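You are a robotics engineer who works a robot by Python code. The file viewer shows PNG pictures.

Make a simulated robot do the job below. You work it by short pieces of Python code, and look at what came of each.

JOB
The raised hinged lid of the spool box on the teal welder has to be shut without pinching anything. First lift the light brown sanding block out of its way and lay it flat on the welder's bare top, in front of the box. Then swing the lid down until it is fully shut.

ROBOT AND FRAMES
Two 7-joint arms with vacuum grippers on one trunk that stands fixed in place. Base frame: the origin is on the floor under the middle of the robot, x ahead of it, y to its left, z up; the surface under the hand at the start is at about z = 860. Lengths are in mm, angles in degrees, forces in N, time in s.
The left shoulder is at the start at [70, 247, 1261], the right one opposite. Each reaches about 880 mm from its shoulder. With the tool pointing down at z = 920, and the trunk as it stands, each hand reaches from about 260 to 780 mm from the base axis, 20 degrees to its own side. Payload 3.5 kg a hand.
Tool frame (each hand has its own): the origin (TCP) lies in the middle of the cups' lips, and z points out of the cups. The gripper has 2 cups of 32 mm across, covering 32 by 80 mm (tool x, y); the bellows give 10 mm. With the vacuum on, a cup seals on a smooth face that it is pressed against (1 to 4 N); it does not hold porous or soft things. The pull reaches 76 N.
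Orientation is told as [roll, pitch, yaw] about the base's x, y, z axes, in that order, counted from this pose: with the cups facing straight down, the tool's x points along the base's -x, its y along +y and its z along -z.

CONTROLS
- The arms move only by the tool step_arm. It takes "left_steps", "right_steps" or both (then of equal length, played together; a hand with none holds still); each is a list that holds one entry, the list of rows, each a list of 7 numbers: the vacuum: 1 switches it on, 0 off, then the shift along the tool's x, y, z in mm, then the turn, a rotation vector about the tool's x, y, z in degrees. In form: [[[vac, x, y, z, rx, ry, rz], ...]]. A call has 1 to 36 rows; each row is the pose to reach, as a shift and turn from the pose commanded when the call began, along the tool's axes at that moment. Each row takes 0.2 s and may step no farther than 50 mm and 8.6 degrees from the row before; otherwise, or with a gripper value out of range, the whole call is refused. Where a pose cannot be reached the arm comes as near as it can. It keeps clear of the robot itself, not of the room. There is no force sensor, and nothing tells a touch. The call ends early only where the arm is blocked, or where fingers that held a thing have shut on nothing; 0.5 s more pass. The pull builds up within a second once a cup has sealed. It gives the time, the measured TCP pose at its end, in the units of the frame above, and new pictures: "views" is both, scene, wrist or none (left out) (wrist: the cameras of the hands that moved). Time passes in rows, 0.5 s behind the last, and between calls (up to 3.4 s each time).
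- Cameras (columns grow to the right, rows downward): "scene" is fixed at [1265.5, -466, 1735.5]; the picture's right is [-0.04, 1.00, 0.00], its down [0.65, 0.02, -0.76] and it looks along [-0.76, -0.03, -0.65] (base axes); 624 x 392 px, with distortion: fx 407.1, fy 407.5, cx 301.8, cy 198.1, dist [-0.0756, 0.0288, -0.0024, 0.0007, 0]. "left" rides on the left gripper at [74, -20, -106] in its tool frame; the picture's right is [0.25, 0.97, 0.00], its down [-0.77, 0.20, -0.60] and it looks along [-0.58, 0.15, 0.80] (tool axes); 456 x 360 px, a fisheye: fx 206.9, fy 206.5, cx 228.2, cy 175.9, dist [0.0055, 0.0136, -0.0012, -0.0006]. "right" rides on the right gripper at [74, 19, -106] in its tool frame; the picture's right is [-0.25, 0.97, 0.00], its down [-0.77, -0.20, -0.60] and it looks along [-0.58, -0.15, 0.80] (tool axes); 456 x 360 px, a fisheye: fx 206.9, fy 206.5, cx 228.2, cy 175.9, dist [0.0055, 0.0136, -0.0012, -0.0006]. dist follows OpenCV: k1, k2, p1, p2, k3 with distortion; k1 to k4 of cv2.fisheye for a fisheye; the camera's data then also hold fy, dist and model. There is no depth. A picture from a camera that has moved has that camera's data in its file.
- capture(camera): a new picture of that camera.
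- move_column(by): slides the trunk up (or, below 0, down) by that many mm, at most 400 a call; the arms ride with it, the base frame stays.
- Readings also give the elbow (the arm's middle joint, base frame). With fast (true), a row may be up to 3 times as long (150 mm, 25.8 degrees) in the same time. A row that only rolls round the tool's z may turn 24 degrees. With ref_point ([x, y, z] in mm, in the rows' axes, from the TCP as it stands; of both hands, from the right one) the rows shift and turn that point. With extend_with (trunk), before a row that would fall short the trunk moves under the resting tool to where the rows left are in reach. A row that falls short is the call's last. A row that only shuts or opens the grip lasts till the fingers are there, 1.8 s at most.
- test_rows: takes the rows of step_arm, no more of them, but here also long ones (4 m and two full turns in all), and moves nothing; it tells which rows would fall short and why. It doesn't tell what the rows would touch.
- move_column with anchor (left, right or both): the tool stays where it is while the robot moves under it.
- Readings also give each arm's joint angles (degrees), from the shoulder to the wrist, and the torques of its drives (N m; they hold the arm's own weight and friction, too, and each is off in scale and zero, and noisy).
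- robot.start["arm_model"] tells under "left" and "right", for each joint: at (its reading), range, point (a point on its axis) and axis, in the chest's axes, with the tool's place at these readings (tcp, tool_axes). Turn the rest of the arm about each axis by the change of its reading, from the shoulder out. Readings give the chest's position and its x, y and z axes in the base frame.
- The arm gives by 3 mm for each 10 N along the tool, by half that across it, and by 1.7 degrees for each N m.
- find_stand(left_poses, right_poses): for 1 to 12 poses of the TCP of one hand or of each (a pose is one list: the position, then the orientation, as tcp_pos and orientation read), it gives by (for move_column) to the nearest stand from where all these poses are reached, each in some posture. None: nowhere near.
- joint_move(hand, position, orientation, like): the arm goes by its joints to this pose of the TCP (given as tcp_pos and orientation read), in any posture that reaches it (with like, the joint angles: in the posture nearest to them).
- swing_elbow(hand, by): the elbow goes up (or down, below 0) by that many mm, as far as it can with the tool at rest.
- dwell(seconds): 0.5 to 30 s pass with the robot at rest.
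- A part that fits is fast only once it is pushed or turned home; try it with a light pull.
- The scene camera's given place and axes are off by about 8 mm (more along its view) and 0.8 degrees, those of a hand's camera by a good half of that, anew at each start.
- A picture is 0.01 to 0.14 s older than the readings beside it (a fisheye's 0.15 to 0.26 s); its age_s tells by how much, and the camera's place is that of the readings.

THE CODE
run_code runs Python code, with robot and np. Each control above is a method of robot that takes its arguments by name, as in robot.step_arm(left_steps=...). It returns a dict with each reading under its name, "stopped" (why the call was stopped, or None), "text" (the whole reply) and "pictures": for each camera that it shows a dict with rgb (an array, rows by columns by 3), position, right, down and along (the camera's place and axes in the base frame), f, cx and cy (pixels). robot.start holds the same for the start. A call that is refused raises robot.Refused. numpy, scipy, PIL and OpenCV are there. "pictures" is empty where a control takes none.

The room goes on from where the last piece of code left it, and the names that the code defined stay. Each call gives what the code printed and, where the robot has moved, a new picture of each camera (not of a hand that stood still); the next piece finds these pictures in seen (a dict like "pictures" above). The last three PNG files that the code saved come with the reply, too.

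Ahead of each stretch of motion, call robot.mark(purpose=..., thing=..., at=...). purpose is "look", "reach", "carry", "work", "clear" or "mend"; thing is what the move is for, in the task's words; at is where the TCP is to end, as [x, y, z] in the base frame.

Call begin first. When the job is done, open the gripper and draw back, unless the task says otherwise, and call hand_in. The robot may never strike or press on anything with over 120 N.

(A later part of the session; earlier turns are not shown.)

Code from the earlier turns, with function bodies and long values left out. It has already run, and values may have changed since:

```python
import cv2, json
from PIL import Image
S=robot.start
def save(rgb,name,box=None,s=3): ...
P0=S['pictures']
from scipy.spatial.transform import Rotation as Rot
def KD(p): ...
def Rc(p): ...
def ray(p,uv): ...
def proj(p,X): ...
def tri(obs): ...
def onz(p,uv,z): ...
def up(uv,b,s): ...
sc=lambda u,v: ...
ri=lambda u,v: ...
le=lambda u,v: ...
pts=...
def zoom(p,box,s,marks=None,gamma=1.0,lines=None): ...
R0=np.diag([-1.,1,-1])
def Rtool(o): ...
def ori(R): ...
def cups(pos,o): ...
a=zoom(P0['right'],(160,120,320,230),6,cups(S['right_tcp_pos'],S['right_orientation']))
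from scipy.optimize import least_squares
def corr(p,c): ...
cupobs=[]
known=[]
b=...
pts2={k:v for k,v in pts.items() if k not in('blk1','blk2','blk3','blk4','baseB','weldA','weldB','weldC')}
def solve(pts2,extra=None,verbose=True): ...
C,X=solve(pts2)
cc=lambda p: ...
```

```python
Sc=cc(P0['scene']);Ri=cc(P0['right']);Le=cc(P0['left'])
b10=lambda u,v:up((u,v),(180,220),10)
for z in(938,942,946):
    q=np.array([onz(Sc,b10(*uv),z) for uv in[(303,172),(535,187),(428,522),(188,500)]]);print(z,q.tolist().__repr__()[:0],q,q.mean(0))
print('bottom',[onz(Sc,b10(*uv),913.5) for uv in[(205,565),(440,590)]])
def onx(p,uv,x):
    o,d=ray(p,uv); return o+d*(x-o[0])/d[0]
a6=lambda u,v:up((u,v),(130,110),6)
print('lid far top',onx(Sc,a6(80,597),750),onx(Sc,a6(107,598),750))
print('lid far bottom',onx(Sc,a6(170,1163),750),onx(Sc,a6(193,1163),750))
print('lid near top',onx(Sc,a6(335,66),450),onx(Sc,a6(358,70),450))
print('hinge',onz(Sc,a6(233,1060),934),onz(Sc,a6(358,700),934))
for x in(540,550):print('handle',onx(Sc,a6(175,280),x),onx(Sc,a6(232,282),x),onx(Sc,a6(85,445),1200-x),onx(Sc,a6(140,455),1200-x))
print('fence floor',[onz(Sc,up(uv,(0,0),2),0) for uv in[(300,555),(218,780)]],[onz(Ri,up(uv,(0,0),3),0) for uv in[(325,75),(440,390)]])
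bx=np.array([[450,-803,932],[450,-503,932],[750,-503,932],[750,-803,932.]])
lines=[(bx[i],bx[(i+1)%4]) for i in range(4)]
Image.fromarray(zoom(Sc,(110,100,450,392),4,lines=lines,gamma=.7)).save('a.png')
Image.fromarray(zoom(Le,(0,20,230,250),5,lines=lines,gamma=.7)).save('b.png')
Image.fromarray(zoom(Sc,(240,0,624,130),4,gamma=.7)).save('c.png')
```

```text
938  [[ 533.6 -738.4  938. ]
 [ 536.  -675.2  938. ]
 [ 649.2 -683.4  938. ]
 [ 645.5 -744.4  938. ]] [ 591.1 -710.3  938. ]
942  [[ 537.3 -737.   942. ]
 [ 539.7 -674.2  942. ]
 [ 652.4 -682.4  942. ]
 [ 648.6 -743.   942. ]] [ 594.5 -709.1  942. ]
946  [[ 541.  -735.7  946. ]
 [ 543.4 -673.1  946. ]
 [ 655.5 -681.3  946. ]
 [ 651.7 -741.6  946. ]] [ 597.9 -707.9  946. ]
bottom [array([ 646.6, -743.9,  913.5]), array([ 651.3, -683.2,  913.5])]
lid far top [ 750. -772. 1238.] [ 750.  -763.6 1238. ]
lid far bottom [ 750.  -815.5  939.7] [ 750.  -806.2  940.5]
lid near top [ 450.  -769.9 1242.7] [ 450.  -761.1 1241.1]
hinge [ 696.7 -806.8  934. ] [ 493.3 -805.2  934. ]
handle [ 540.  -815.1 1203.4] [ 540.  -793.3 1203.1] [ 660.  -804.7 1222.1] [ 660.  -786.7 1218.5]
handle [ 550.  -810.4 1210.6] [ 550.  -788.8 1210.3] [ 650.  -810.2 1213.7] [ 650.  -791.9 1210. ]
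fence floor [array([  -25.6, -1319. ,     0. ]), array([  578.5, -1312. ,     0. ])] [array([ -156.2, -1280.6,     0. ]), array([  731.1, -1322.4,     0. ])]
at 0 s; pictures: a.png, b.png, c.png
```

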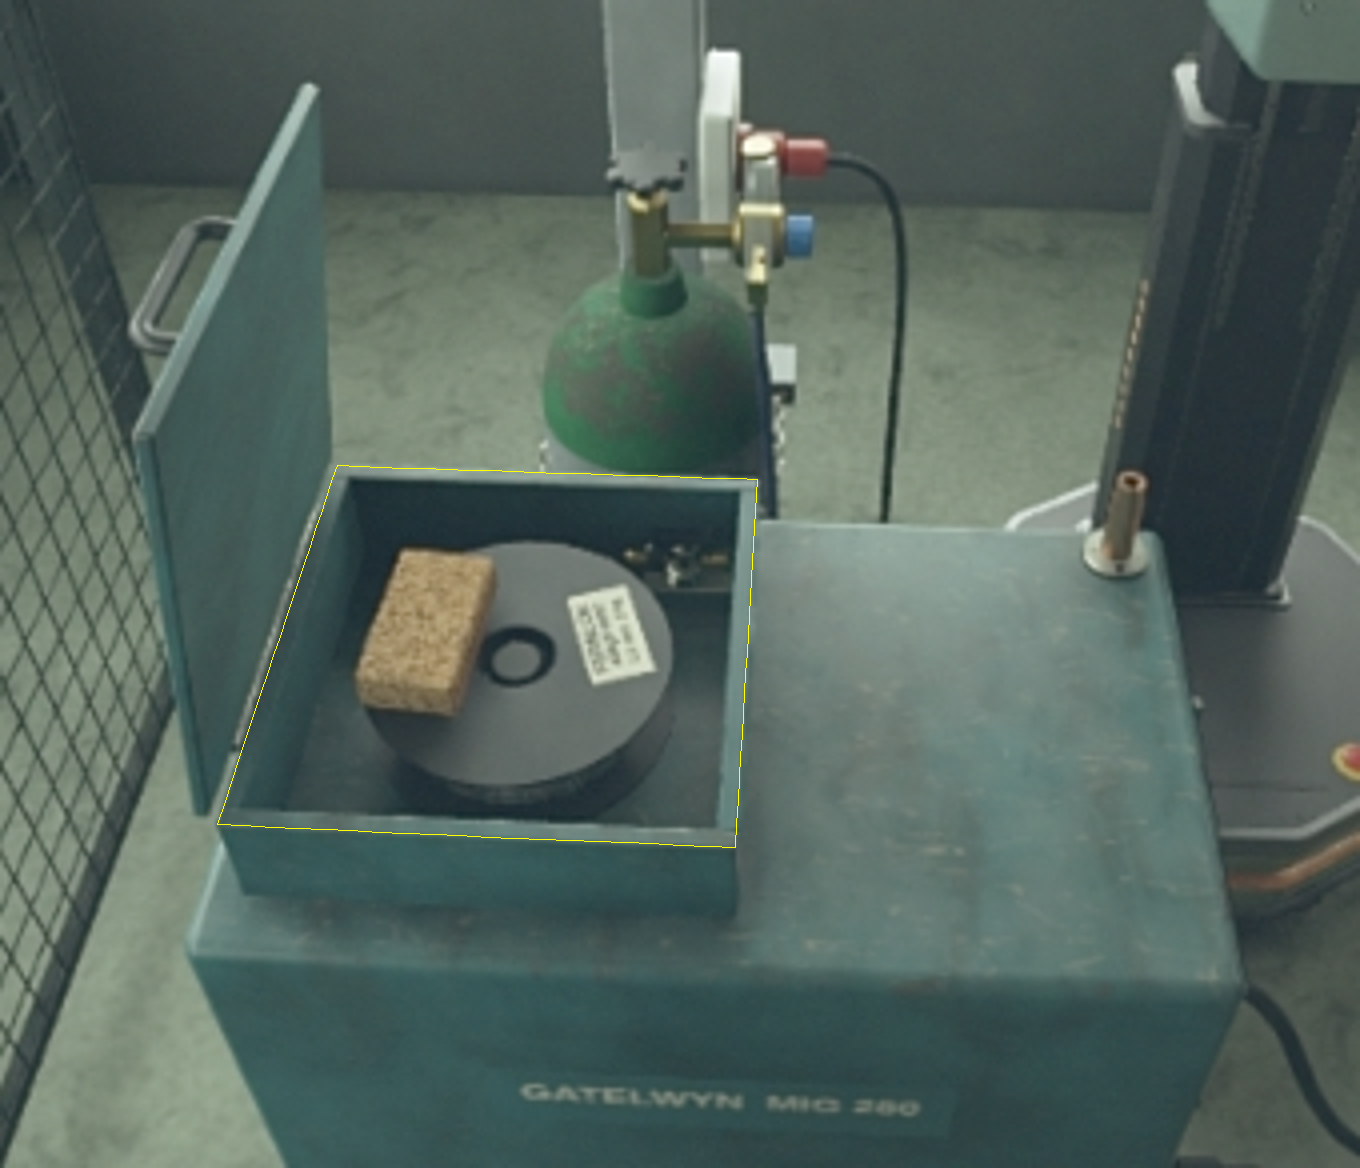

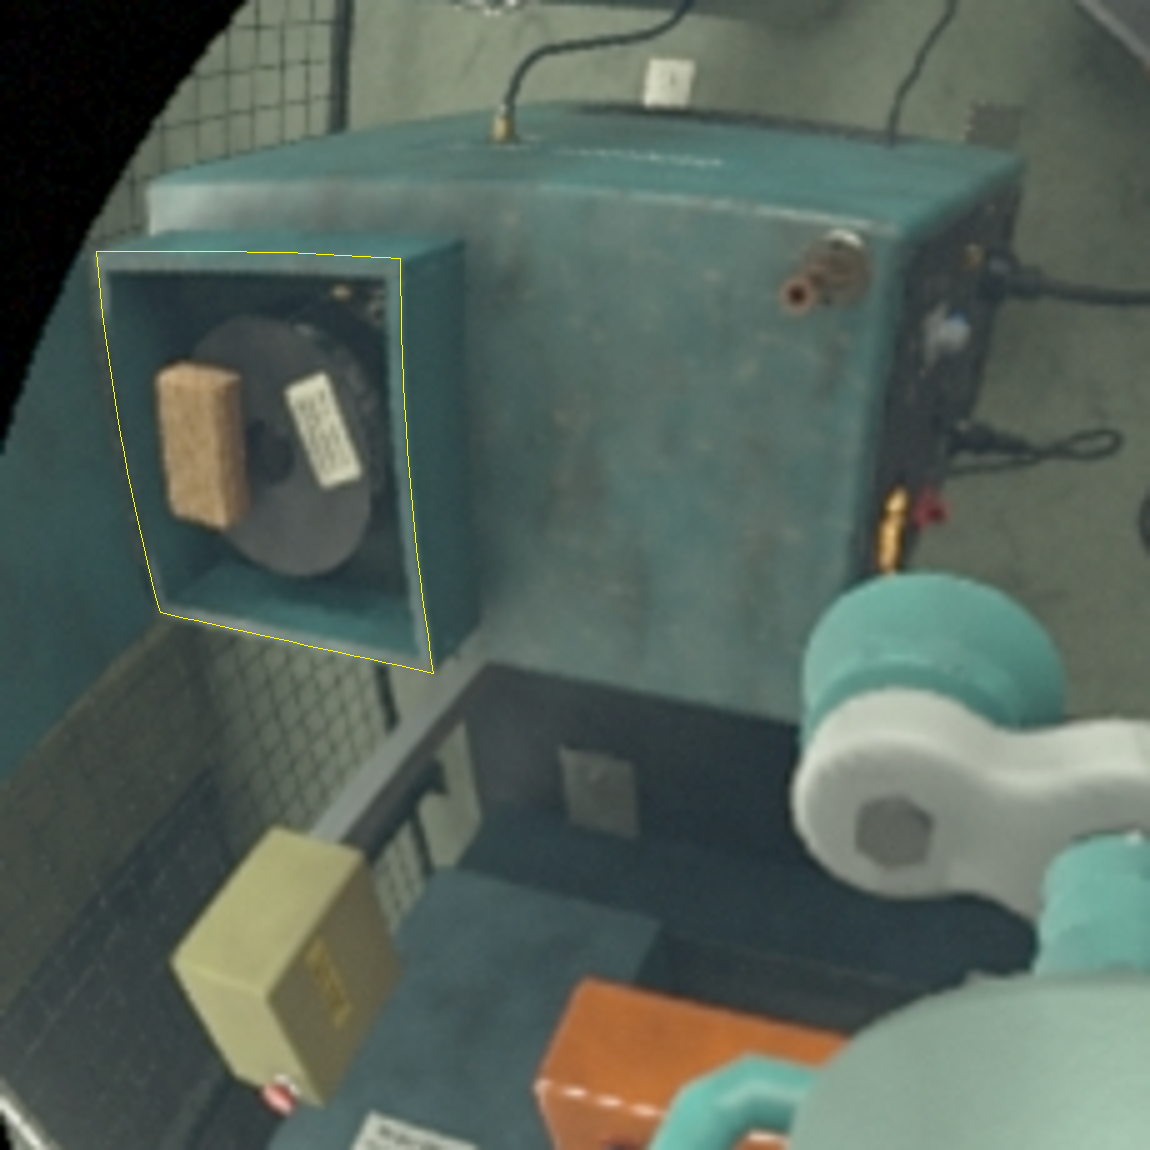

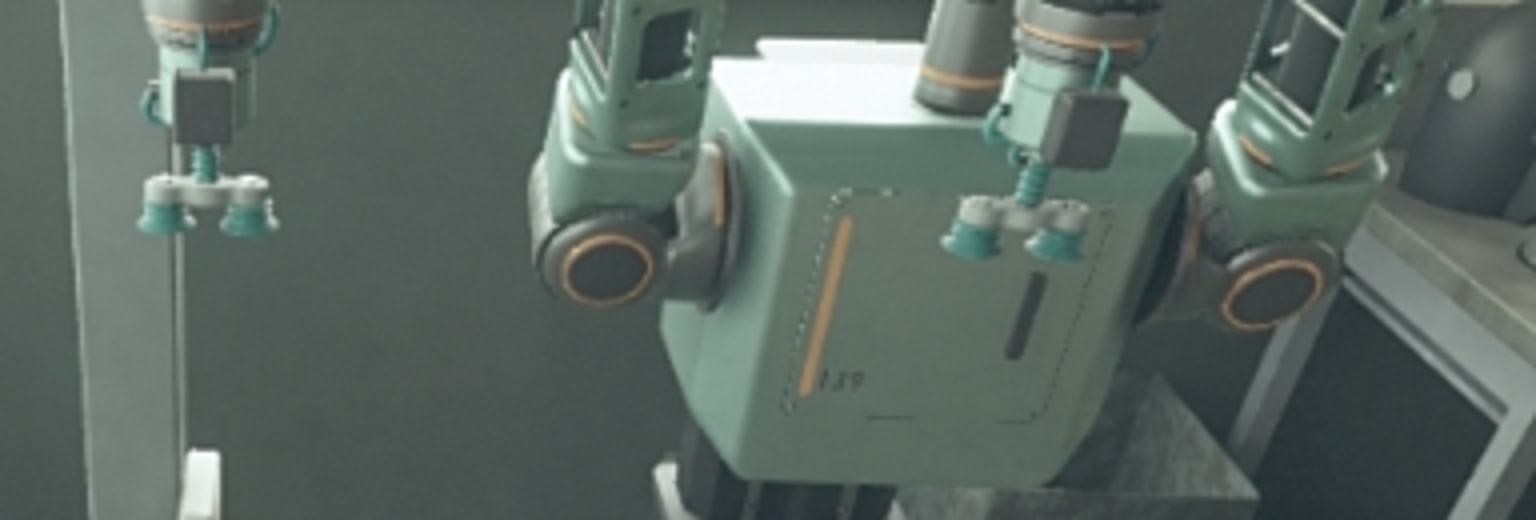

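```python
AM=S['arm_model']['right']
q0=np.array(AM['at']);rng=np.array(AM['range']);AP=np.array(AM['point']);AX=np.array(AM['axis']);AX/=np.linalg.norm(AX,axis=1)[:,None]
def rv(a,t):
    K=np.array([[0,-a[2],a[1]],[a[2],0,-a[0]],[-a[1],a[0],0]]);return np.eye(3)+np.sin(t)*K+(1-np.cos(t))*K@K
def fk(q,cz=1259.4):
    R=np.eye(3);t=np.array([0.6,0.3,cz]);P=[];A=[]
    for i in range(7):
        P.append(R@AP[i]+t);A.append(R@AX[i])
        Ri_=rv(AX[i],np.radians(q[i]-q0[i]));t=t+R@(AP[i]-Ri_@AP[i]);R=R@Ri_
    return R@np.array(AM['tcp'])+t,R@np.array(AM['tool_axes']).T,np.array(P),np.array(A)
def ik(p,R,cz,qi,w=0.002):
    def f(q):
        a,b,_,_=fk(q,cz);return np.r_[a-p,3*np.degrees(Rot.from_matrix(b@R.T).as_rotvec()),w*(q-qi)]
    s=least_squares(f,np.clip(qi,rng[:,0]+1.1,rng[:,1]-1.1),bounds=(rng[:,0]+1,rng[:,1]-1));return s.x,np.linalg.norm(s.fun[:6])
for p in([594.5,-709,942],[588,-703,942],[584,-701,942]):
    print(p,robot.find_stand(right_poses=[p+[0,0,-93.6]]))
    for cz in(1259,1220,1180,1140):
        q,e=ik(np.array(p),Rtool([0,0,-93.6]),cz,q0);print(cz,q,round(e,1),fk(q,cz)[2][3])
print('flowmeter top',tri([(Sc,up((761,147),(110,100),4)),(Ri,up((680,88),(0,0),3))]))
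print('blue',tri([(Sc,up((799,235),(110,100),4)),(Ri,up((703,14),(0,0),3))]))
```

```text
[594.5, -709, 942] {'stopped': None, 'text': 'by: None', 'by': None, 'pictures': {}}
1259 [ 82.7  41.2   4.8  10.3   0.  -71.4  52.1] 11.4 [ 334.8 -479.6 1194. ]
1220 [ 87.   41.4   2.   10.3   0.  -75.6  52.1] 7.4 [ 337.1 -481.6 1174.9]
1180 [ 91.3  41.4  -0.9  10.3   0.  -79.6  52.1] 4.7 [ 338.6 -483.  1155.4]
1140 [ 95.7  41.3  -3.8  10.3   0.  -83.1  52.1] 3.6 [ 339.2 -483.5 1135.9]
[588, -703, 942] {'stopped': None, 'text': 'by: None', 'by': None, 'pictures': {}}
1259 [ 82.6  41.2   4.9  10.3   0.  -72.8  52.1] 5.5 [ 334.8 -479.5 1193.8]
1220 [ 86.9  41.4   2.   10.3   0.  -77.   52.2] 1.4 [ 337.1 -481.6 1174.7]
1180 [ 96.5  41.5  -5.   18.4  -2.7 -76.5  54.5] 0.0 [ 338.2 -484.7 1179.7]
1140 [102.9  41.   -9.3  21.5  -3.5 -78.2  55.2] 0.0 [ 337.  -484.2 1169.7]
[584, -701, 942] {'stopped': None, 'text': 'by: None', 'by': None, 'pictures': {}}
1259 [ 82.6  41.3   4.9  10.3   0.  -73.5  52.1] 2.6 [ 334.4 -479.9 1193.6]
1220 [ 92.6  41.7  -2.7  19.1  -3.4 -72.8  55.1] 0.0 [ 337.2 -485.  1201. ]
1180 [100.9  41.3  -8.8  25.1  -5.5 -72.9  56.9] 0.0 [ 336.7 -485.5 1199.9]
1140 [106.4  40.7 -12.4  27.1  -5.7 -75.3  57. ] 0.0 [ 334.8 -484.  1186.5]
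flowmeter top (array([ 253.1, -510.3, 1079.8]), [1.3, 1.3])
blue (array([ 193.3, -480.3,  958.4]), [0.0, 0.0])
at 0 s; pictures: scene
```

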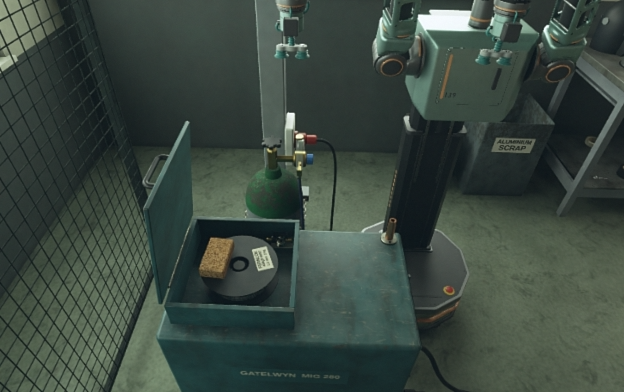

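```python
def Rgrasp(lean,yaw=-93.6,lean2=0):
    return Rot.from_rotvec([0,-lean2,0],degrees=True).as_matrix()@Rtool([0,0,yaw])@Rot.from_rotvec([0,-lean,0],degrees=True).as_matrix()
print(np.round(Rgrasp(5),2).tolist())
for p in([594.5,-709,938],[588,-704,938],[584,-701,938]):
    for lean in(0,3,5,7,10):
        R=Rgrasp(lean)
        r=robot.find_stand(right_poses=[p+ori(R).tolist()])
        print(p,lean,r['by'],[(cz,round(ik(np.array(p),R,cz,q0)[0][3]),round(ik(np.array(p),R,cz,q0)[1],1)) for cz in(1259,1220,1180)])
```

```text
[[0.06, 1.0, -0.01], [0.99, -0.06, -0.09], [-0.09, 0.0, -1.0]]
[594.5, -709, 938] 0 None [(1259, 10, np.float64(11.9)), (1220, 10, np.float64(7.7)), (1180, 10, np.float64(4.9))]
[594.5, -709, 938] 3 None [(1259, 10, np.float64(7.9)), (1220, 10, np.float64(3.7)), (1180, 10, np.float64(0.9))]
[594.5, -709, 938] 5 None [(1259, 10, np.float64(5.3)), (1220, 10, np.float64(1.1)), (1180, 20, np.float64(0.0))]
[594.5, -709, 938] 7 None [(1259, 10, np.float64(2.8)), (1220, 19, np.float64(0.0)), (1180, 26, np.float64(0.0))]
[594.5, -709, 938] 10 None [(1259, 17, np.float64(0.0)), (1220, 27, np.float64(0.0)), (1180, 31, np.float64(0.0))]
[588, -704, 938] 0 None [(1259, 10, np.float64(6.5)), (1220, 10, np.float64(2.2)), (1180, 16, np.float64(0.0))]
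[588, -704, 938] 3 None [(1259, 10, np.float64(2.5)), (1220, 20, np.float64(0.0)), (1180, 26, np.float64(0.0))]
[588, -704, 938] 5 None [(1259, 13, np.float64(0.0)), (1220, 26, np.float64(0.0)), (1180, 30, np.float64(0.0))]
[588, -704, 938] 7 None [(1259, 22, np.float64(0.0)), (1220, 29, np.float64(0.0)), (1180, 33, np.float64(0.0))]
[588, -704, 938] 10 None [(1259, 28, np.float64(0.0)), (1220, 34, np.float64(0.0)), (1180, 37, np.float64(0.0))]
[584, -701, 938] 0 None [(1259, 10, np.float64(3.1)), (1220, 18, np.float64(0.0)), (1180, 25, np.float64(0.0))]
[584, -701, 938] 3 None [(1259, 17, np.float64(0.0)), (1220, 27, np.float64(0.0)), (1180, 31, np.float64(0.0))]
[584, -701, 938] 5 None [(1259, 24, np.float64(0.0)), (1220, 30, np.float64(0.0)), (1180, 34, np.float64(0.0))]
[584, -701, 938] 7 None [(1259, 28, np.float64(0.0)), (1220, 34, np.float64(0.0)), (1180, 37, np.float64(0.0))]
[584, -701, 938] 10 None [(1259, 33, np.float64(0.0)), (1220, 38, np.float64(0.0)), (1180, 40, np.float64(0.0))]
at 0 s; pictures: scene
```

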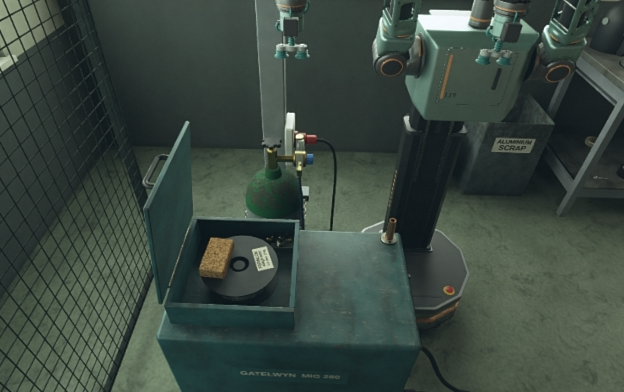

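```python
cur_p=np.array(S['right_tcp_pos'],float);cur_R=Rtool(S['right_orientation'])
def rows(poses,p0=None,R0_=None):
    p0=cur_p if p0 is None else p0;R0_=cur_R if R0_ is None else R0_
    return [[[int(v)]+(R0_.T@(np.array(p)-p0)).tolist()+np.degrees(Rot.from_matrix(R0_.T@R).as_rotvec()).tolist() for v,p,R in poses]]
for p,lean in(([594.5,-709,938],0),([586,-703,938],0),([586,-703,938],5),([586,-703,938],10)):
    R=Rgrasp(lean)
    r=robot.test_rows(right_steps=rows([(0,[540,-630,1060],R),(0,[p[0],p[1],980],R),(0,p,R)]));print(p,lean,r['text'],'\n')
for d in(0,10,20,30,40,60,80):
    p=[594.5-.75*d,-709+.66*d,940]
    print(d,robot.find_stand(right_poses=[p+[0,0,-93.6]])['by'],robot.find_stand(right_poses=[p+[0,0,0]])['by'])
```

```text
[594.5, -709, 938] 0 right hand would fall short: row 2, 3 (row 2: the arm is stretched; short by 10.0 mm and 0.0 degrees; no clear posture reaches the last pose from here; it does with the tool turned by [-2.0, -30.0, 0.0] degrees about the base axes; with extend_with the robot looks for a place from which the rows are in reach) 

[586, -703, 938] 0 right hand would fall short: row 3 (row 3: the arm is stretched; short by 21.0 mm and 0.0 degrees; the last pose is in reach with the trunk moved by -50.0 mm; with extend_with the robot looks for a place from which the rows are in reach) 

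[586, -703, 938] 5 every row is in reach 

[586, -703, 938] 10 every row is in reach 

0 None None
10 None None
20 None None
30 None None
40 None None
60 -100.0 -100.0
80 -100.0 -100.0
at 0 s; pictures: scene
```

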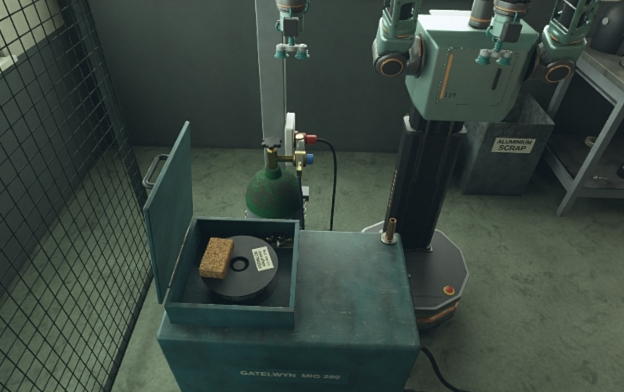

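```python
from scipy.spatial.transform import Slerp
from scipy.interpolate import CubicSpline
def ease(n):
    t=np.arange(1,n+1)/n; return 0.25*t+0.75*(3*t**2-2*t**3)
def slerp(Ra,Rb,s): return Ra@Rot.from_rotvec(s*Rot.from_matrix(Ra.T@Rb).as_rotvec()).as_matrix()
def bez(P,s):
    P=[np.array(p,float) for p in P]
    while len(P)>1: P=[(1-s)*a+s*b for a,b in zip(P[:-1],P[1:])]
    return P[0]
def path(vac,ctrl,R,n): return [(vac,bez([cur_p]+ctrl,s),slerp(cur_R,R,s)) for s in ease(n)]
LOG=[]
def go(poses,**kw):
    global cur_p,cur_R,last
    r=robot.step_arm(right_steps=rows(poses),**kw); last=r; LOG.append(r)
    print(r['text'],'\nstopped',r['stopped'])
    cur_p=np.array(poses[-1][1],float);cur_R=poses[-1][2]
    print('aim',cur_p,ori(cur_R),'err',np.array(r['right_tcp_pos'])-cur_p)
    return r
pre=[575,-668,1020]
robot.mark(purpose='reach',thing='light brown sanding block',at=[587,-704,940])
r=robot.move_column(by=-50);print(r['text'])
cur_p=np.array(r['right_tcp_pos'],float);cur_R=Rtool(r['right_orientation'])
ps=path(0,[[500,-590,1200],pre],Rgrasp(4),17)
t=robot.test_rows(right_steps=rows(ps));print(t['text'])
if 'every row' in t['text']: r1=go(ps)
```

```text
clock: 1.2
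left_tcp_pos: [381.1, -73.6, 1324.0]
left_orientation: [0.0, -0.1, 0.0]
left_joint angles: [160.0, -8.9, 66.5, 80.3, 66.6, -73.9, 0.1]
left_joint torques: [8.57, 11.97, 3.69, -8.71, 0.08, 0.05, -0.19]
left_elbow: [203.4, 162.5, 1534.8]
right_tcp_pos: [343.7, -525.7, 1309.1]
right_orientation: [-0.1, -0.1, -0.1]
right_joint angles: [159.0, -2.0, -74.6, 96.1, -65.3, -67.1, -10.0]
right_joint torques: [9.46, -7.13, -3.4, -6.37, 0.06, 0.13, -0.05]
right_elbow: [207.0, -266.6, 1540.5]
trunk travel left (down, up): [-707.0, 133.0]
chest position: [-0.5, -0.1, 1211.3]
chest axes: [[1.0, 0.0, 0.0004], [0.0, 1.0, 0.0004], [-0.0004, -0.0004, 1.0]]
every row is in reach
clock: 5.2
left_tcp_pos: [382.0, -72.2, 1324.9]
left_orientation: [0.0, -0.1, 0.1]
left_joint angles: [160.0, -8.8, 66.5, 80.4, 66.6, -73.8, 0.2]
left_joint torques: [9.01, 10.98, 3.18, -9.43, -0.02, 0.03, -0.18]
left_elbow: [201.2, 165.8, 1536.7]
right_tcp_pos: [574.0, -668.0, 1019.4]
right_orientation: [-0.3, -3.9, -93.7]
right_joint angles: [118.3, 32.4, -28.4, 49.8, -16.7, -61.2, 68.0]
right_joint torques: [20.88, -7.72, -1.48, -6.65, 0.04, 0.12, -0.08]
right_elbow: [344.6, -452.0, 1326.1]
right joints allow a turn about the tool's z of: [170.0, -280.0]
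trunk travel left (down, up): [-707.0, 133.0]
chest position: [-0.0, 0.1, 1211.3]
chest axes: [[1.0, 0.0, 0.0], [0.0, 1.0, 0.0003], [0.0, -0.0003, 1.0]] 
stopped None
aim [ 575. -668. 1020.] [  0.   -4.  -93.6] err [-1.   0.  -0.6]
at 5 s; pictures: scene, right, left
```

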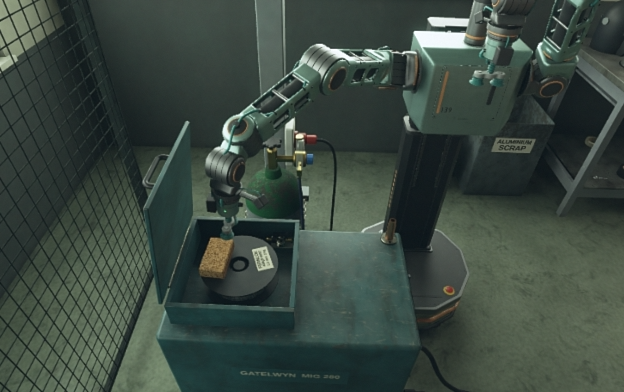

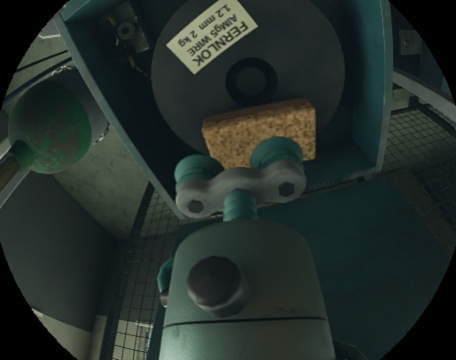

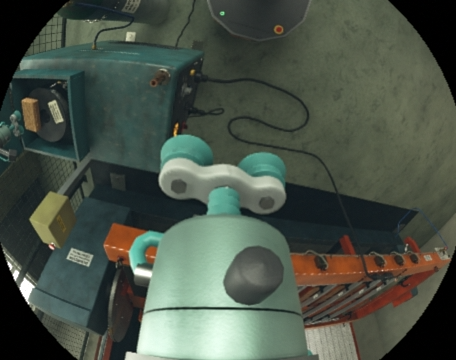

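```python
P1=dict(seen)
for k in P1:P1[k]['cam']=k
def boxlines(c,yaw,L,W,H):
    R=Rot.from_euler('z',yaw,degrees=True).as_matrix()
    t=np.array([[-L/2,-W/2,0],[L/2,-W/2,0],[L/2,W/2,0],[-L/2,W/2,0]])@R.T+c;b=t-[0,0,H]
    return [(t[i],t[(i+1)%4]) for i in range(4)]+[(b[i],b[(i+1)%4]) for i in range(4)]+[(t[i],b[i]) for i in range(4)]
bl=boxlines([594.5,-709,942],-3.6,112,62,28)
lab=[X[k] for k in('lab1','lab2','lab3','lab4')]
Image.fromarray(zoom(cc(P1['right']),(50,0,410,240),4,marks=lab,lines=lines+bl,gamma=.6)).save('a.png')
J=fk(np.array(r1['right_joint angles']),1211.3);print(J[0],J[2])
Image.fromarray(zoom(cc(P1['scene']),(140,100,300,290),6,marks=np.vstack([cups(r1['right_tcp_pos'],r1['right_orientation']),J[2]]),gamma=.7)).save('b.png')
Image.fromarray(zoom(cc(P1['right']),(150,0,340,190),6,gamma=.6)).save('c.png')
```

```text
[ 575.3 -666.6 1019.6] [[  70.5 -173.6 1211.4]
 [  70.5 -246.1 1211.4]
 [ 150.1 -303.5 1254.3]
 [ 342.  -450.1 1326.6]
 [ 516.4 -621.9 1245.2]
 [ 577.4 -653.9 1209.2]
 [ 576.7 -657.5 1154.3]]
at 5 s; pictures: a.png, b.png, c.png
```

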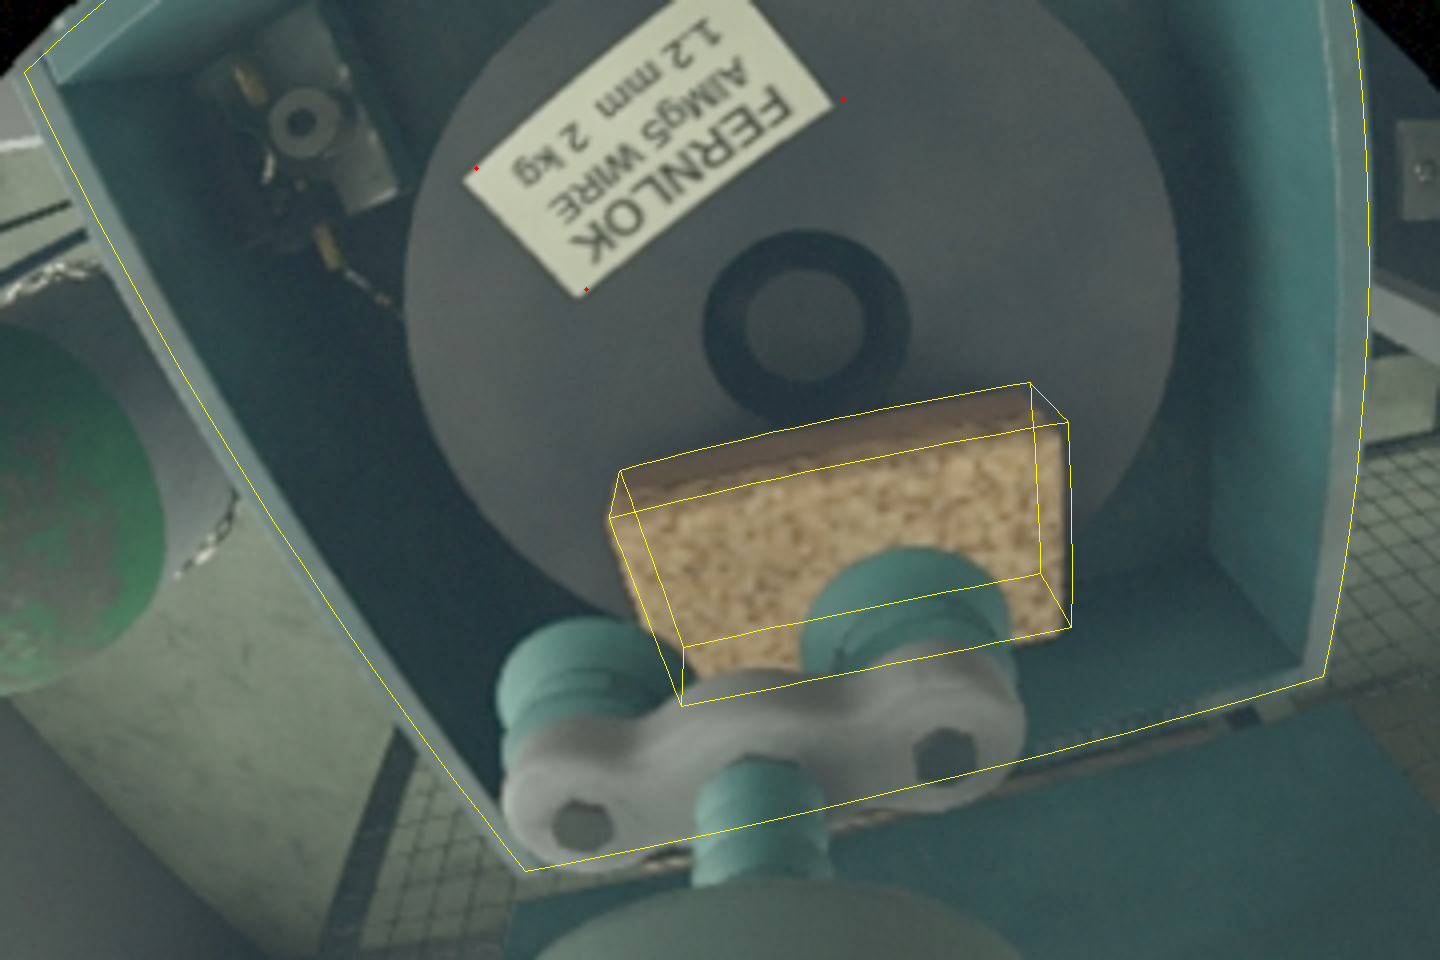

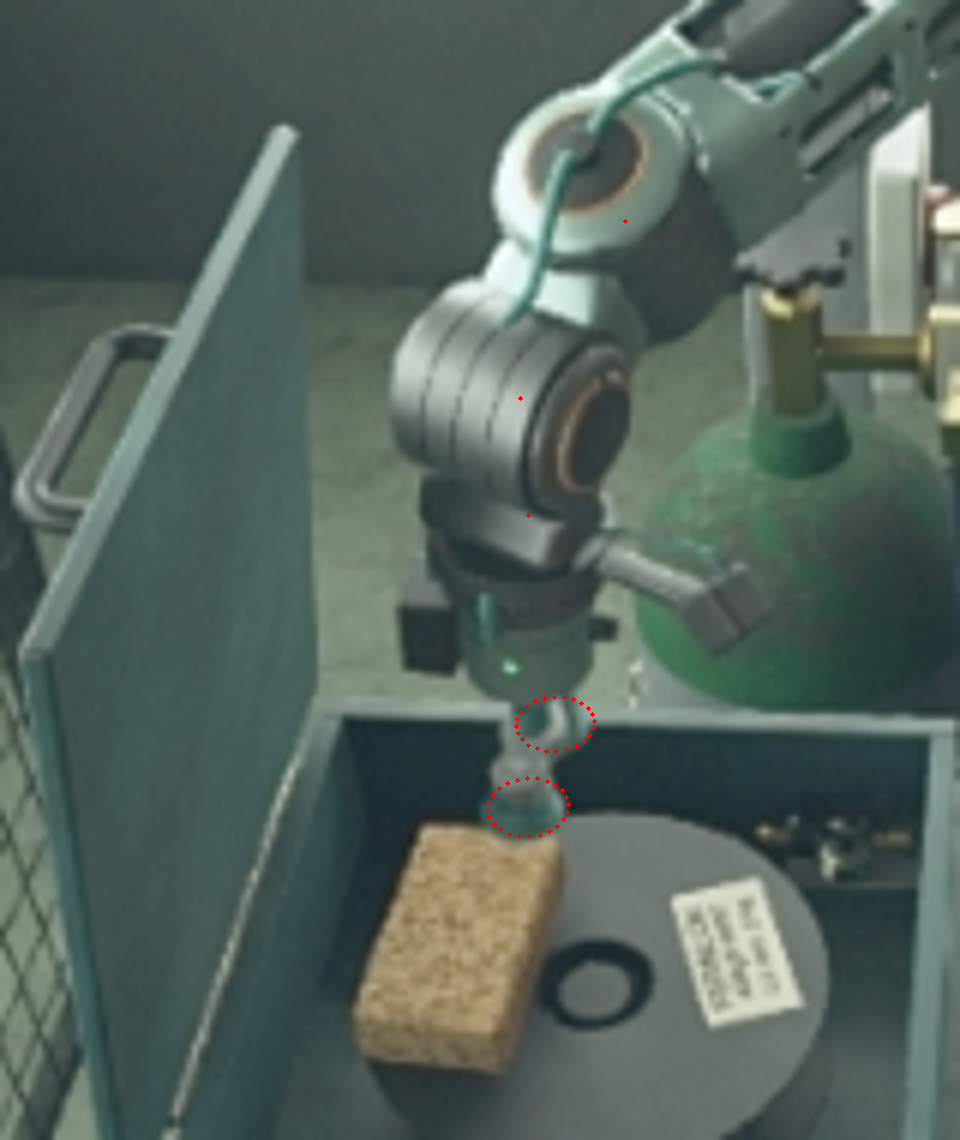

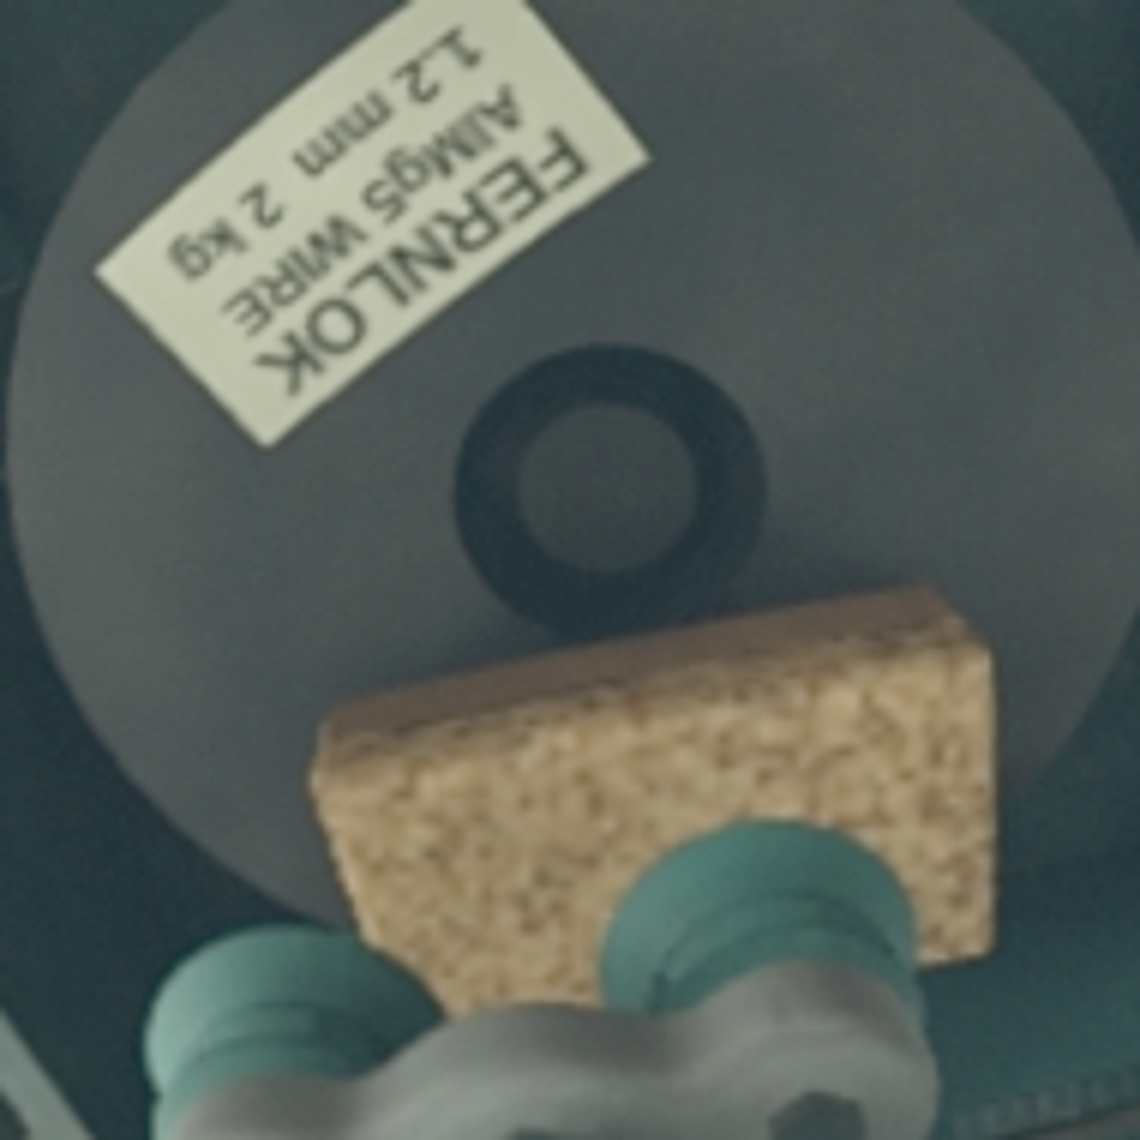

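```python
r6=lambda u,v:(P1['right'],up((u,v),(150,0),6)); r4=lambda u,v:(P1['right'],up((u,v),(50,0),4))
pts2['lab1'].append(r6(266,450));pts2['lab2'].append(r6(93,270));pts2['lab4'].append(r6(652,160))
pts2['rimD'].append(r4(1322,680));pts2['rimB'].append(r4(22,76))
for s,uv in((1,(523,809)),):
    known.append((P1['scene'],up(uv,(140,100),6),np.array(r1['right_tcp_pos'])+Rtool(r1['right_orientation'])@[0,24*s,0]))
C,X=solve(pts2)
Sc=cc(P0['scene']);Ri=cc(P0['right']);Le=cc(P0['left']);R1=cc(P1['right'])
print(tri([(Sc,b10(535,187)),(R1,r6(310,775)[1])]),tri([(Sc,b10(428,522)),(R1,r6(995,642)[1])]),tri([(Sc,b10(188,500)),(R1,r6(997,955)[1])]))
for z in(940,942,944):print(z,[onz(R1,r6(*uv)[1],z) for uv in((310,775),(995,642),(997,955))],np.array([onz(Sc,b10(*uv),z) for uv in[(303,172),(535,187),(428,522),(188,500)]]).mean(0))
print([onz(R1,r6(*uv)[1],X['lab1'][2]) for uv in((322,716),(932,582))])
```

```text
cost 18.892164584912422 140
scene [-4.53, 9.39, 1.35, -0.37, 0.23, -0.22]
right [-4.98, 3.82, 6.86, 0.01, -0.44, -0.05]
left [4.51, 4.15, 2.93, -0.05, 0.0, 0.19]
rimA [ 451.4 -801.1  933.6] [[0.5, -0.2], [-0.3, 0.9], [-0.0, -0.3]]
rimB [ 452.2 -504.   935.2] [[-0.1, 0.1], [-0.1, -0.7], [-0.0, -0.0], [0.2, -0.1]]
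rimC [ 742.8 -502.6  933.6] [[-0.2, -0.4], [0.3, 0.6]]
rimD [ 747.1 -802.2  934.3] [[0.1, 0.1], [0.0, 0.2], [-0.1, 0.0]]
baseC [ 747.2 -504.   859.5] [[-0.1, -0.1], [0.2, 0.1]]
nozzletop [ 443.8 -240.7  937. ] [[-0.1, -0.2], [-0.1, -0.0], [0.2, 0.2]]
lidtopnear [ 448.6 -764.9 1240.7] [[-0.2, -0.1], [0.1, -0.1]]
lab1 [ 548.4 -626.3  914.7] [[-0.4, 0.1], [-0.1, -0.1], [-0.2, -0.0], [-0.1, -0.2]]
lab2 [ 534.5 -587.3  914.7] [[0.2, -0.3], [-0.3, 0.1], [-0.2, -0.5], [0.1, -0.2]]
lab3 [ 607.  -561.8  914.6] [[-0.2, -0.2], [0.3, 0.3], [0.0, -0.2]]
lab4 [ 620.6 -600.7  914.7] [[-0.4, 0.2], [0.2, -0.0], [-0.1, -0.0], [-0.1, -0.1]]
estop [171.4 148.6 261.1] [[-0.1, 0.1], [0.2, -0.1], [-0.0, -0.0]]
valve [ 189.1 -600.9 1021.9] [[-0.0, -0.0], [0.0, -0.0]]
(array([ 541.5, -672.1,  947. ]), [0.9, 0.9]) (array([ 650.5, -682. ,  943.7]), [0.0, 0.0]) (array([ 645.7, -743.3,  943.6]), [1.0, 1.0])
940 [array([ 539.7, -674.3,  940. ]), array([ 651.7, -683.9,  940. ]), array([ 646.6, -747.6,  940. ])] [ 589.3 -709.8  940. ]
942 [array([ 540.3, -673.4,  942. ]), array([ 651. , -682.9,  942. ]), array([ 646. , -745.9,  942. ])] [ 591.  -709.2  942. ]
944 [array([ 540.9, -672.5,  944. ]), array([ 650.4, -681.9,  944. ]), array([ 645.4, -744.2,  944. ])] [ 592.8 -708.6  944. ]
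[array([ 538.7, -675.3,  914.7]), array([ 649.7, -682.2,  914.7])]
at 5 s; pictures: none, as the robot has not moved
```

```python
RG=Rgrasp(3.5,-94.2);G=np.array([587,-704,938.5])
ps=path(0,[[587,-704,985],[587,-704,965],G],RG,8)
ps=[(1 if i>=6 else 0,p,R) for i,(v,p,R) in enumerate(ps)]+[(1,G,RG)]*2
print([p for v,p,R in ps])
t=robot.test_rows(right_steps=rows(ps));print(t['text'])
if 'every row' in t['text']: r2=go(ps)
```

```text
[array([ 577.1, -674.4, 1013.5]), array([ 580.4, -684.1, 1002.5]), array([ 583.4, -693.2,  989.4]), array([ 585.5, -699.5,  976.1]), array([ 586.6, -702.7,  963.5]), array([ 586.9, -703.8,  952.3]), array([ 587. , -704. ,  943.5]), array([ 587. , -704. ,  938.5]), array([ 587. , -704. ,  938.5]), array([ 587. , -704. ,  938.5])]
every row is in reach
clock: 7.3
left_tcp_pos: [379.0, -71.0, 1324.2]
left_orientation: [-0.1, -0.1, 0.1]
left_joint angles: [159.9, -8.8, 66.6, 80.4, 66.6, -73.7, 0.2]
left_joint torques: [9.0, 10.94, 3.55, -9.35, -0.02, 0.0, -0.18]
left_elbow: [201.2, 165.8, 1536.7]
right_tcp_pos: [585.9, -699.8, 943.5]
right_orientation: [0.1, -2.9, -94.1]
right_joint angles: [95.9, 40.7, -10.5, 22.9, -12.7, -69.5, 64.9]
right_joint torques: [-25.04, 2.88, 0.3, 21.94, -0.3, -0.18, 0.0]
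right_elbow: [337.3, -484.9, 1207.4]
right joints allow a turn about the tool's z of: [140.0, -240.0]
trunk travel left (down, up): [-707.0, 133.0]
chest position: [-1.6, 2.2, 1210.8]
chest axes: [[1.0, -0.0001, 0.0009], [0.0001, 1.0, -0.0011], [-0.0009, 0.0011, 1.0]] 
stopped None
aim [ 587.  -704.   938.5] [  0.   -3.5 -94.2] err [-1.1  4.2  5. ]
at 7 s; pictures: scene, right
```

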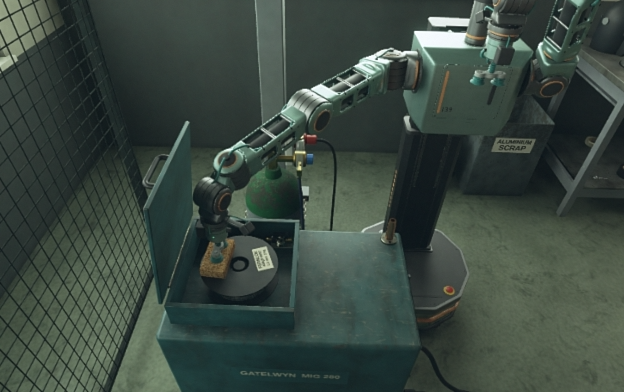

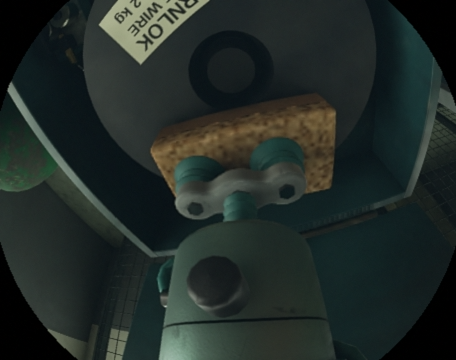

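```python
P2=dict(seen)
for k in P2:P2[k]['cam']=k
def jac(q,cz):
    p,R,P,A=fk(np.array(q),cz);return np.cross(A,p-P)/1000,A,p
Jv,A,p=jac(r2['right_joint angles'],1211.3);print(p);print(np.round(Jv,3).tolist())
dt=np.array(r2['right_joint torques'])-np.array([21.5,-2.5,-1,-7.5,0,0.1,0])
F,res,_,_=np.linalg.lstsq(Jv,dt,rcond=None);print(F,dt,Jv@F)
a=zoom(P1['right'],(140,80,350,260),4,gamma=.6);b=zoom(P2['right'],(140,80,350,260),4,gamma=.6)
Image.fromarray(np.hstack([a,b])).save('a.png')
Image.fromarray(zoom(cc(P2['scene']),(140,70,360,290),5,gamma=.7)).save('b.png')
```

```text
[ 587.7 -701.   942.1]
[[0.269, 0.0, 0.517], [-0.452, -0.487, -0.047], [0.211, 0.244, -0.006], [-0.224, 0.146, -0.328], [-0.071, -0.126, 0.006], [0.166, -0.093, 0.004], [-0.0, -0.0, 0.0]]
[ -0.3  -1.1 -90. ] [-46.5   5.4   1.3  29.4  -0.3  -0.3   0. ] [-46.6   4.9   0.2  29.4  -0.4  -0.3  -0. ]
at 7 s; pictures: a.png, b.png
```

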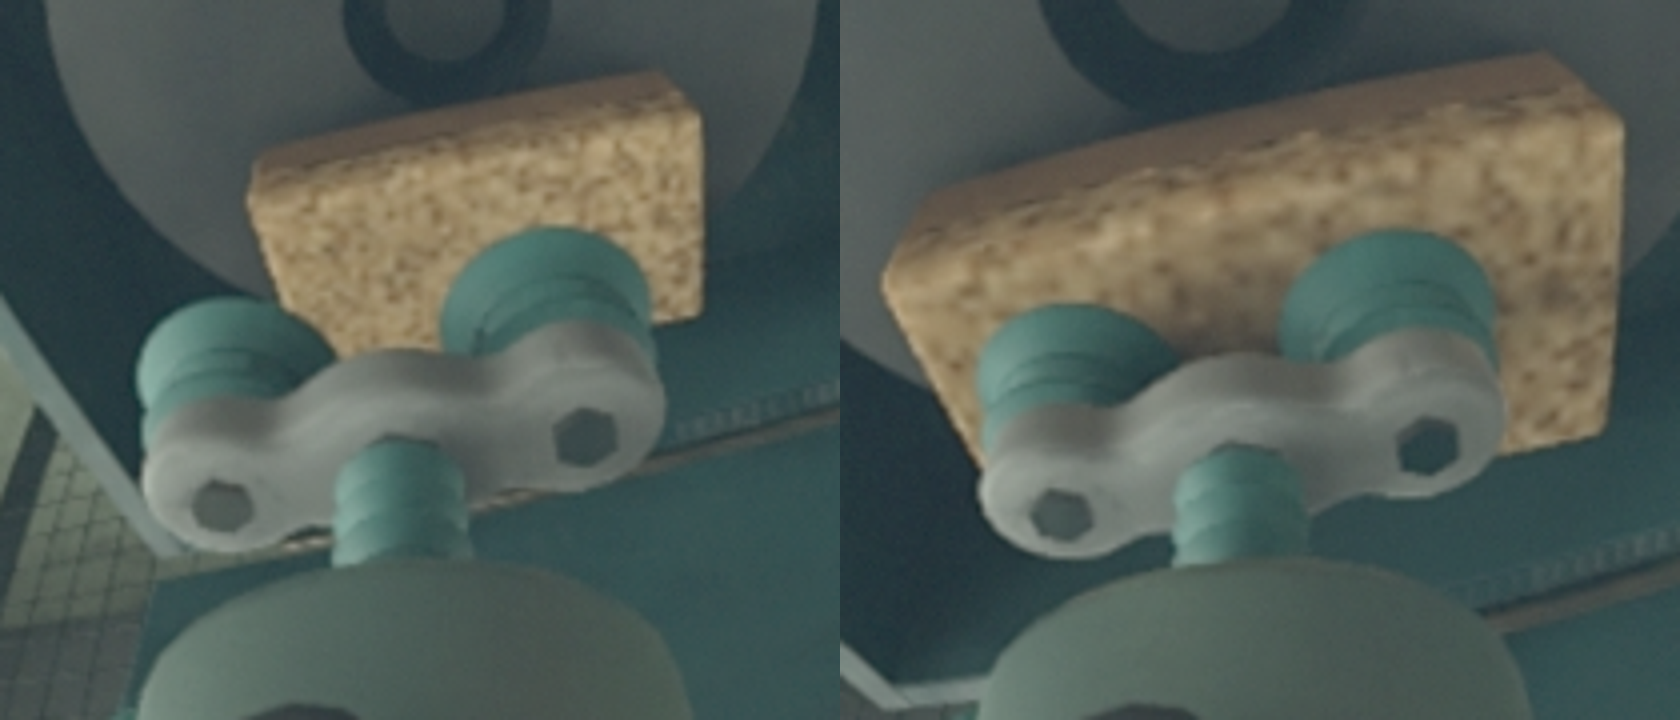

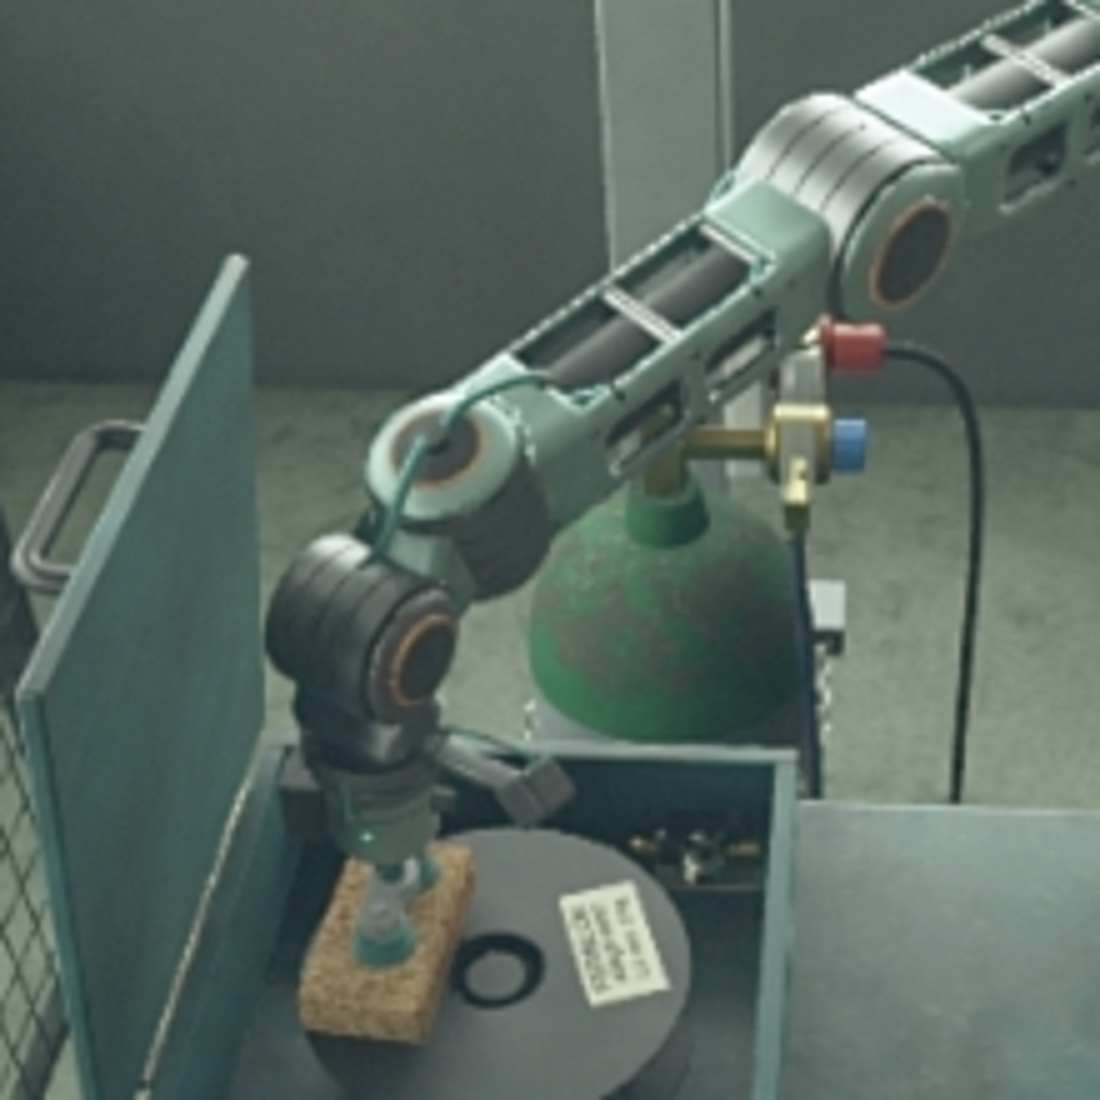

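```python
robot.mark(purpose='carry',thing='light brown sanding block',at=[590,-365,889])
ps=path(1,[[586,-701,985],[585,-660,1005]],RG,6)
r3=go(ps)
```

```text
clock: 8.8
left_tcp_pos: [380.8, -72.4, 1325.1]
left_orientation: [-0.1, -0.1, 0.1]
left_joint angles: [160.0, -8.9, 66.5, 80.4, 66.6, -73.8, 0.2]
left_joint torques: [8.57, 11.98, 3.86, -8.64, -0.06, 0.13, -0.17]
left_elbow: [201.1, 164.0, 1531.6]
right_tcp_pos: [584.6, -658.7, 1005.7]
right_orientation: [0.1, -3.3, -94.2]
right_joint angles: [116.5, 32.5, -25.1, 49.1, -13.8, -60.7, 67.3]
right_joint torques: [-19.48, 7.68, 1.16, 17.03, -0.38, -0.13, 0.06]
right_elbow: [345.1, -453.5, 1317.4]
right joints allow a turn about the tool's z of: [170.0, -280.0]
trunk travel left (down, up): [-707.0, 133.0]
chest position: [0.4, 0.7, 1211.2]
chest axes: [[1.0, -0.0001, -0.0001], [0.0001, 1.0, -0.0005], [0.0001, 0.0005, 1.0]] 
stopped None
aim [ 585. -660. 1005.] [  0.   -3.5 -94.2] err [-0.4  1.3  0.7]
at 9 s; pictures: scene, right
```

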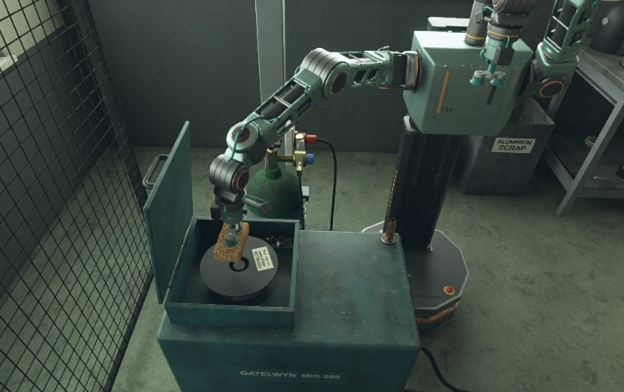

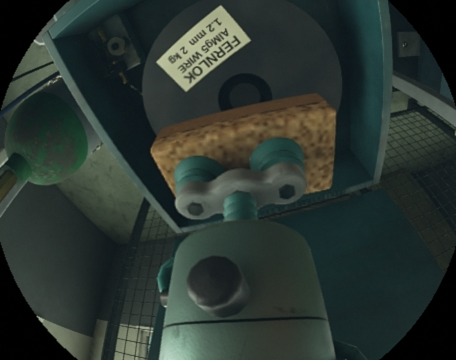

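```python
P3=dict(seen)
for k in P3:P3[k]['cam']=k
a=zoom(P2['right'],(140,80,350,220),6,gamma=.6);b=zoom(P3['right'],(140,80,350,220),6,gamma=.6)
Image.fromarray(a).save('a.png');Image.fromarray(b).save('b.png')
# track the cork texture between the two pictures
g2=cv2.cvtColor(P2['right']['rgb'],cv2.COLOR_RGB2GRAY);g3=cv2.cvtColor(P3['right']['rgb'],cv2.COLOR_RGB2GRAY)
U=6;G2=cv2.resize(g2,None,fx=U,fy=U,interpolation=cv2.INTER_CUBIC);G3=cv2.resize(g3,None,fx=U,fy=U,interpolation=cv2.INTER_CUBIC)
obs=[]
for u,v in[(168,155),(185,146),(205,141),(225,138),(245,133),(265,127),(285,124),(305,122),(322,122),(320,140),(318,160),(317,178),(236,155)]:
    T=G2[(v-7)*U:(v+7)*U,(u-7)*U:(u+7)*U];W=G3[(v-13)*U:(v+13)*U,(u-13)*U:(u+13)*U]
    m=cv2.matchTemplate(W,T,cv2.TM_CCOEFF_NORMED);_,mx,_,l=cv2.minMaxLoc(m);obs.append(((u,v),(u+l[0]/U-6,v+l[1]/U-6)));print(u,v,round(l[0]/U-6,1),round(l[1]/U-6,1),round(mx,2))
c2=cc(P2['right']);Xs=np.array([onz(c2,a,944) for a,b in obs]);tc=np.array(r2['right_tcp_pos'])
s=least_squares(lambda x:(proj(c2,Rot.from_rotvec(x[3:],degrees=True).apply(Xs-tc)+tc+x[:3])-[b for a,b in obs]).ravel(),np.zeros(6));print(s.x,np.abs(s.fun).max())
```

```text
168 155 0.0 0.0 0.96
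185 146 0.0 -0.2 0.95
205 141 -0.2 -0.3 0.95
225 138 0.2 -0.2 0.95
245 133 -0.3 -0.5 0.94
265 127 0.0 0.2 0.95
285 124 0.0 0.0 0.97
305 122 0.2 0.2 0.97
322 122 0.2 0.2 0.96
320 140 0.0 0.2 0.99
318 160 0.2 0.0 0.99
317 178 0.2 0.2 0.99
236 155 -0.2 -0.2 0.98
[-0.   0.1 -0.   0.  -0.3  0. ] 0.4237745030798692
at 9 s; pictures: a.png, b.png
```

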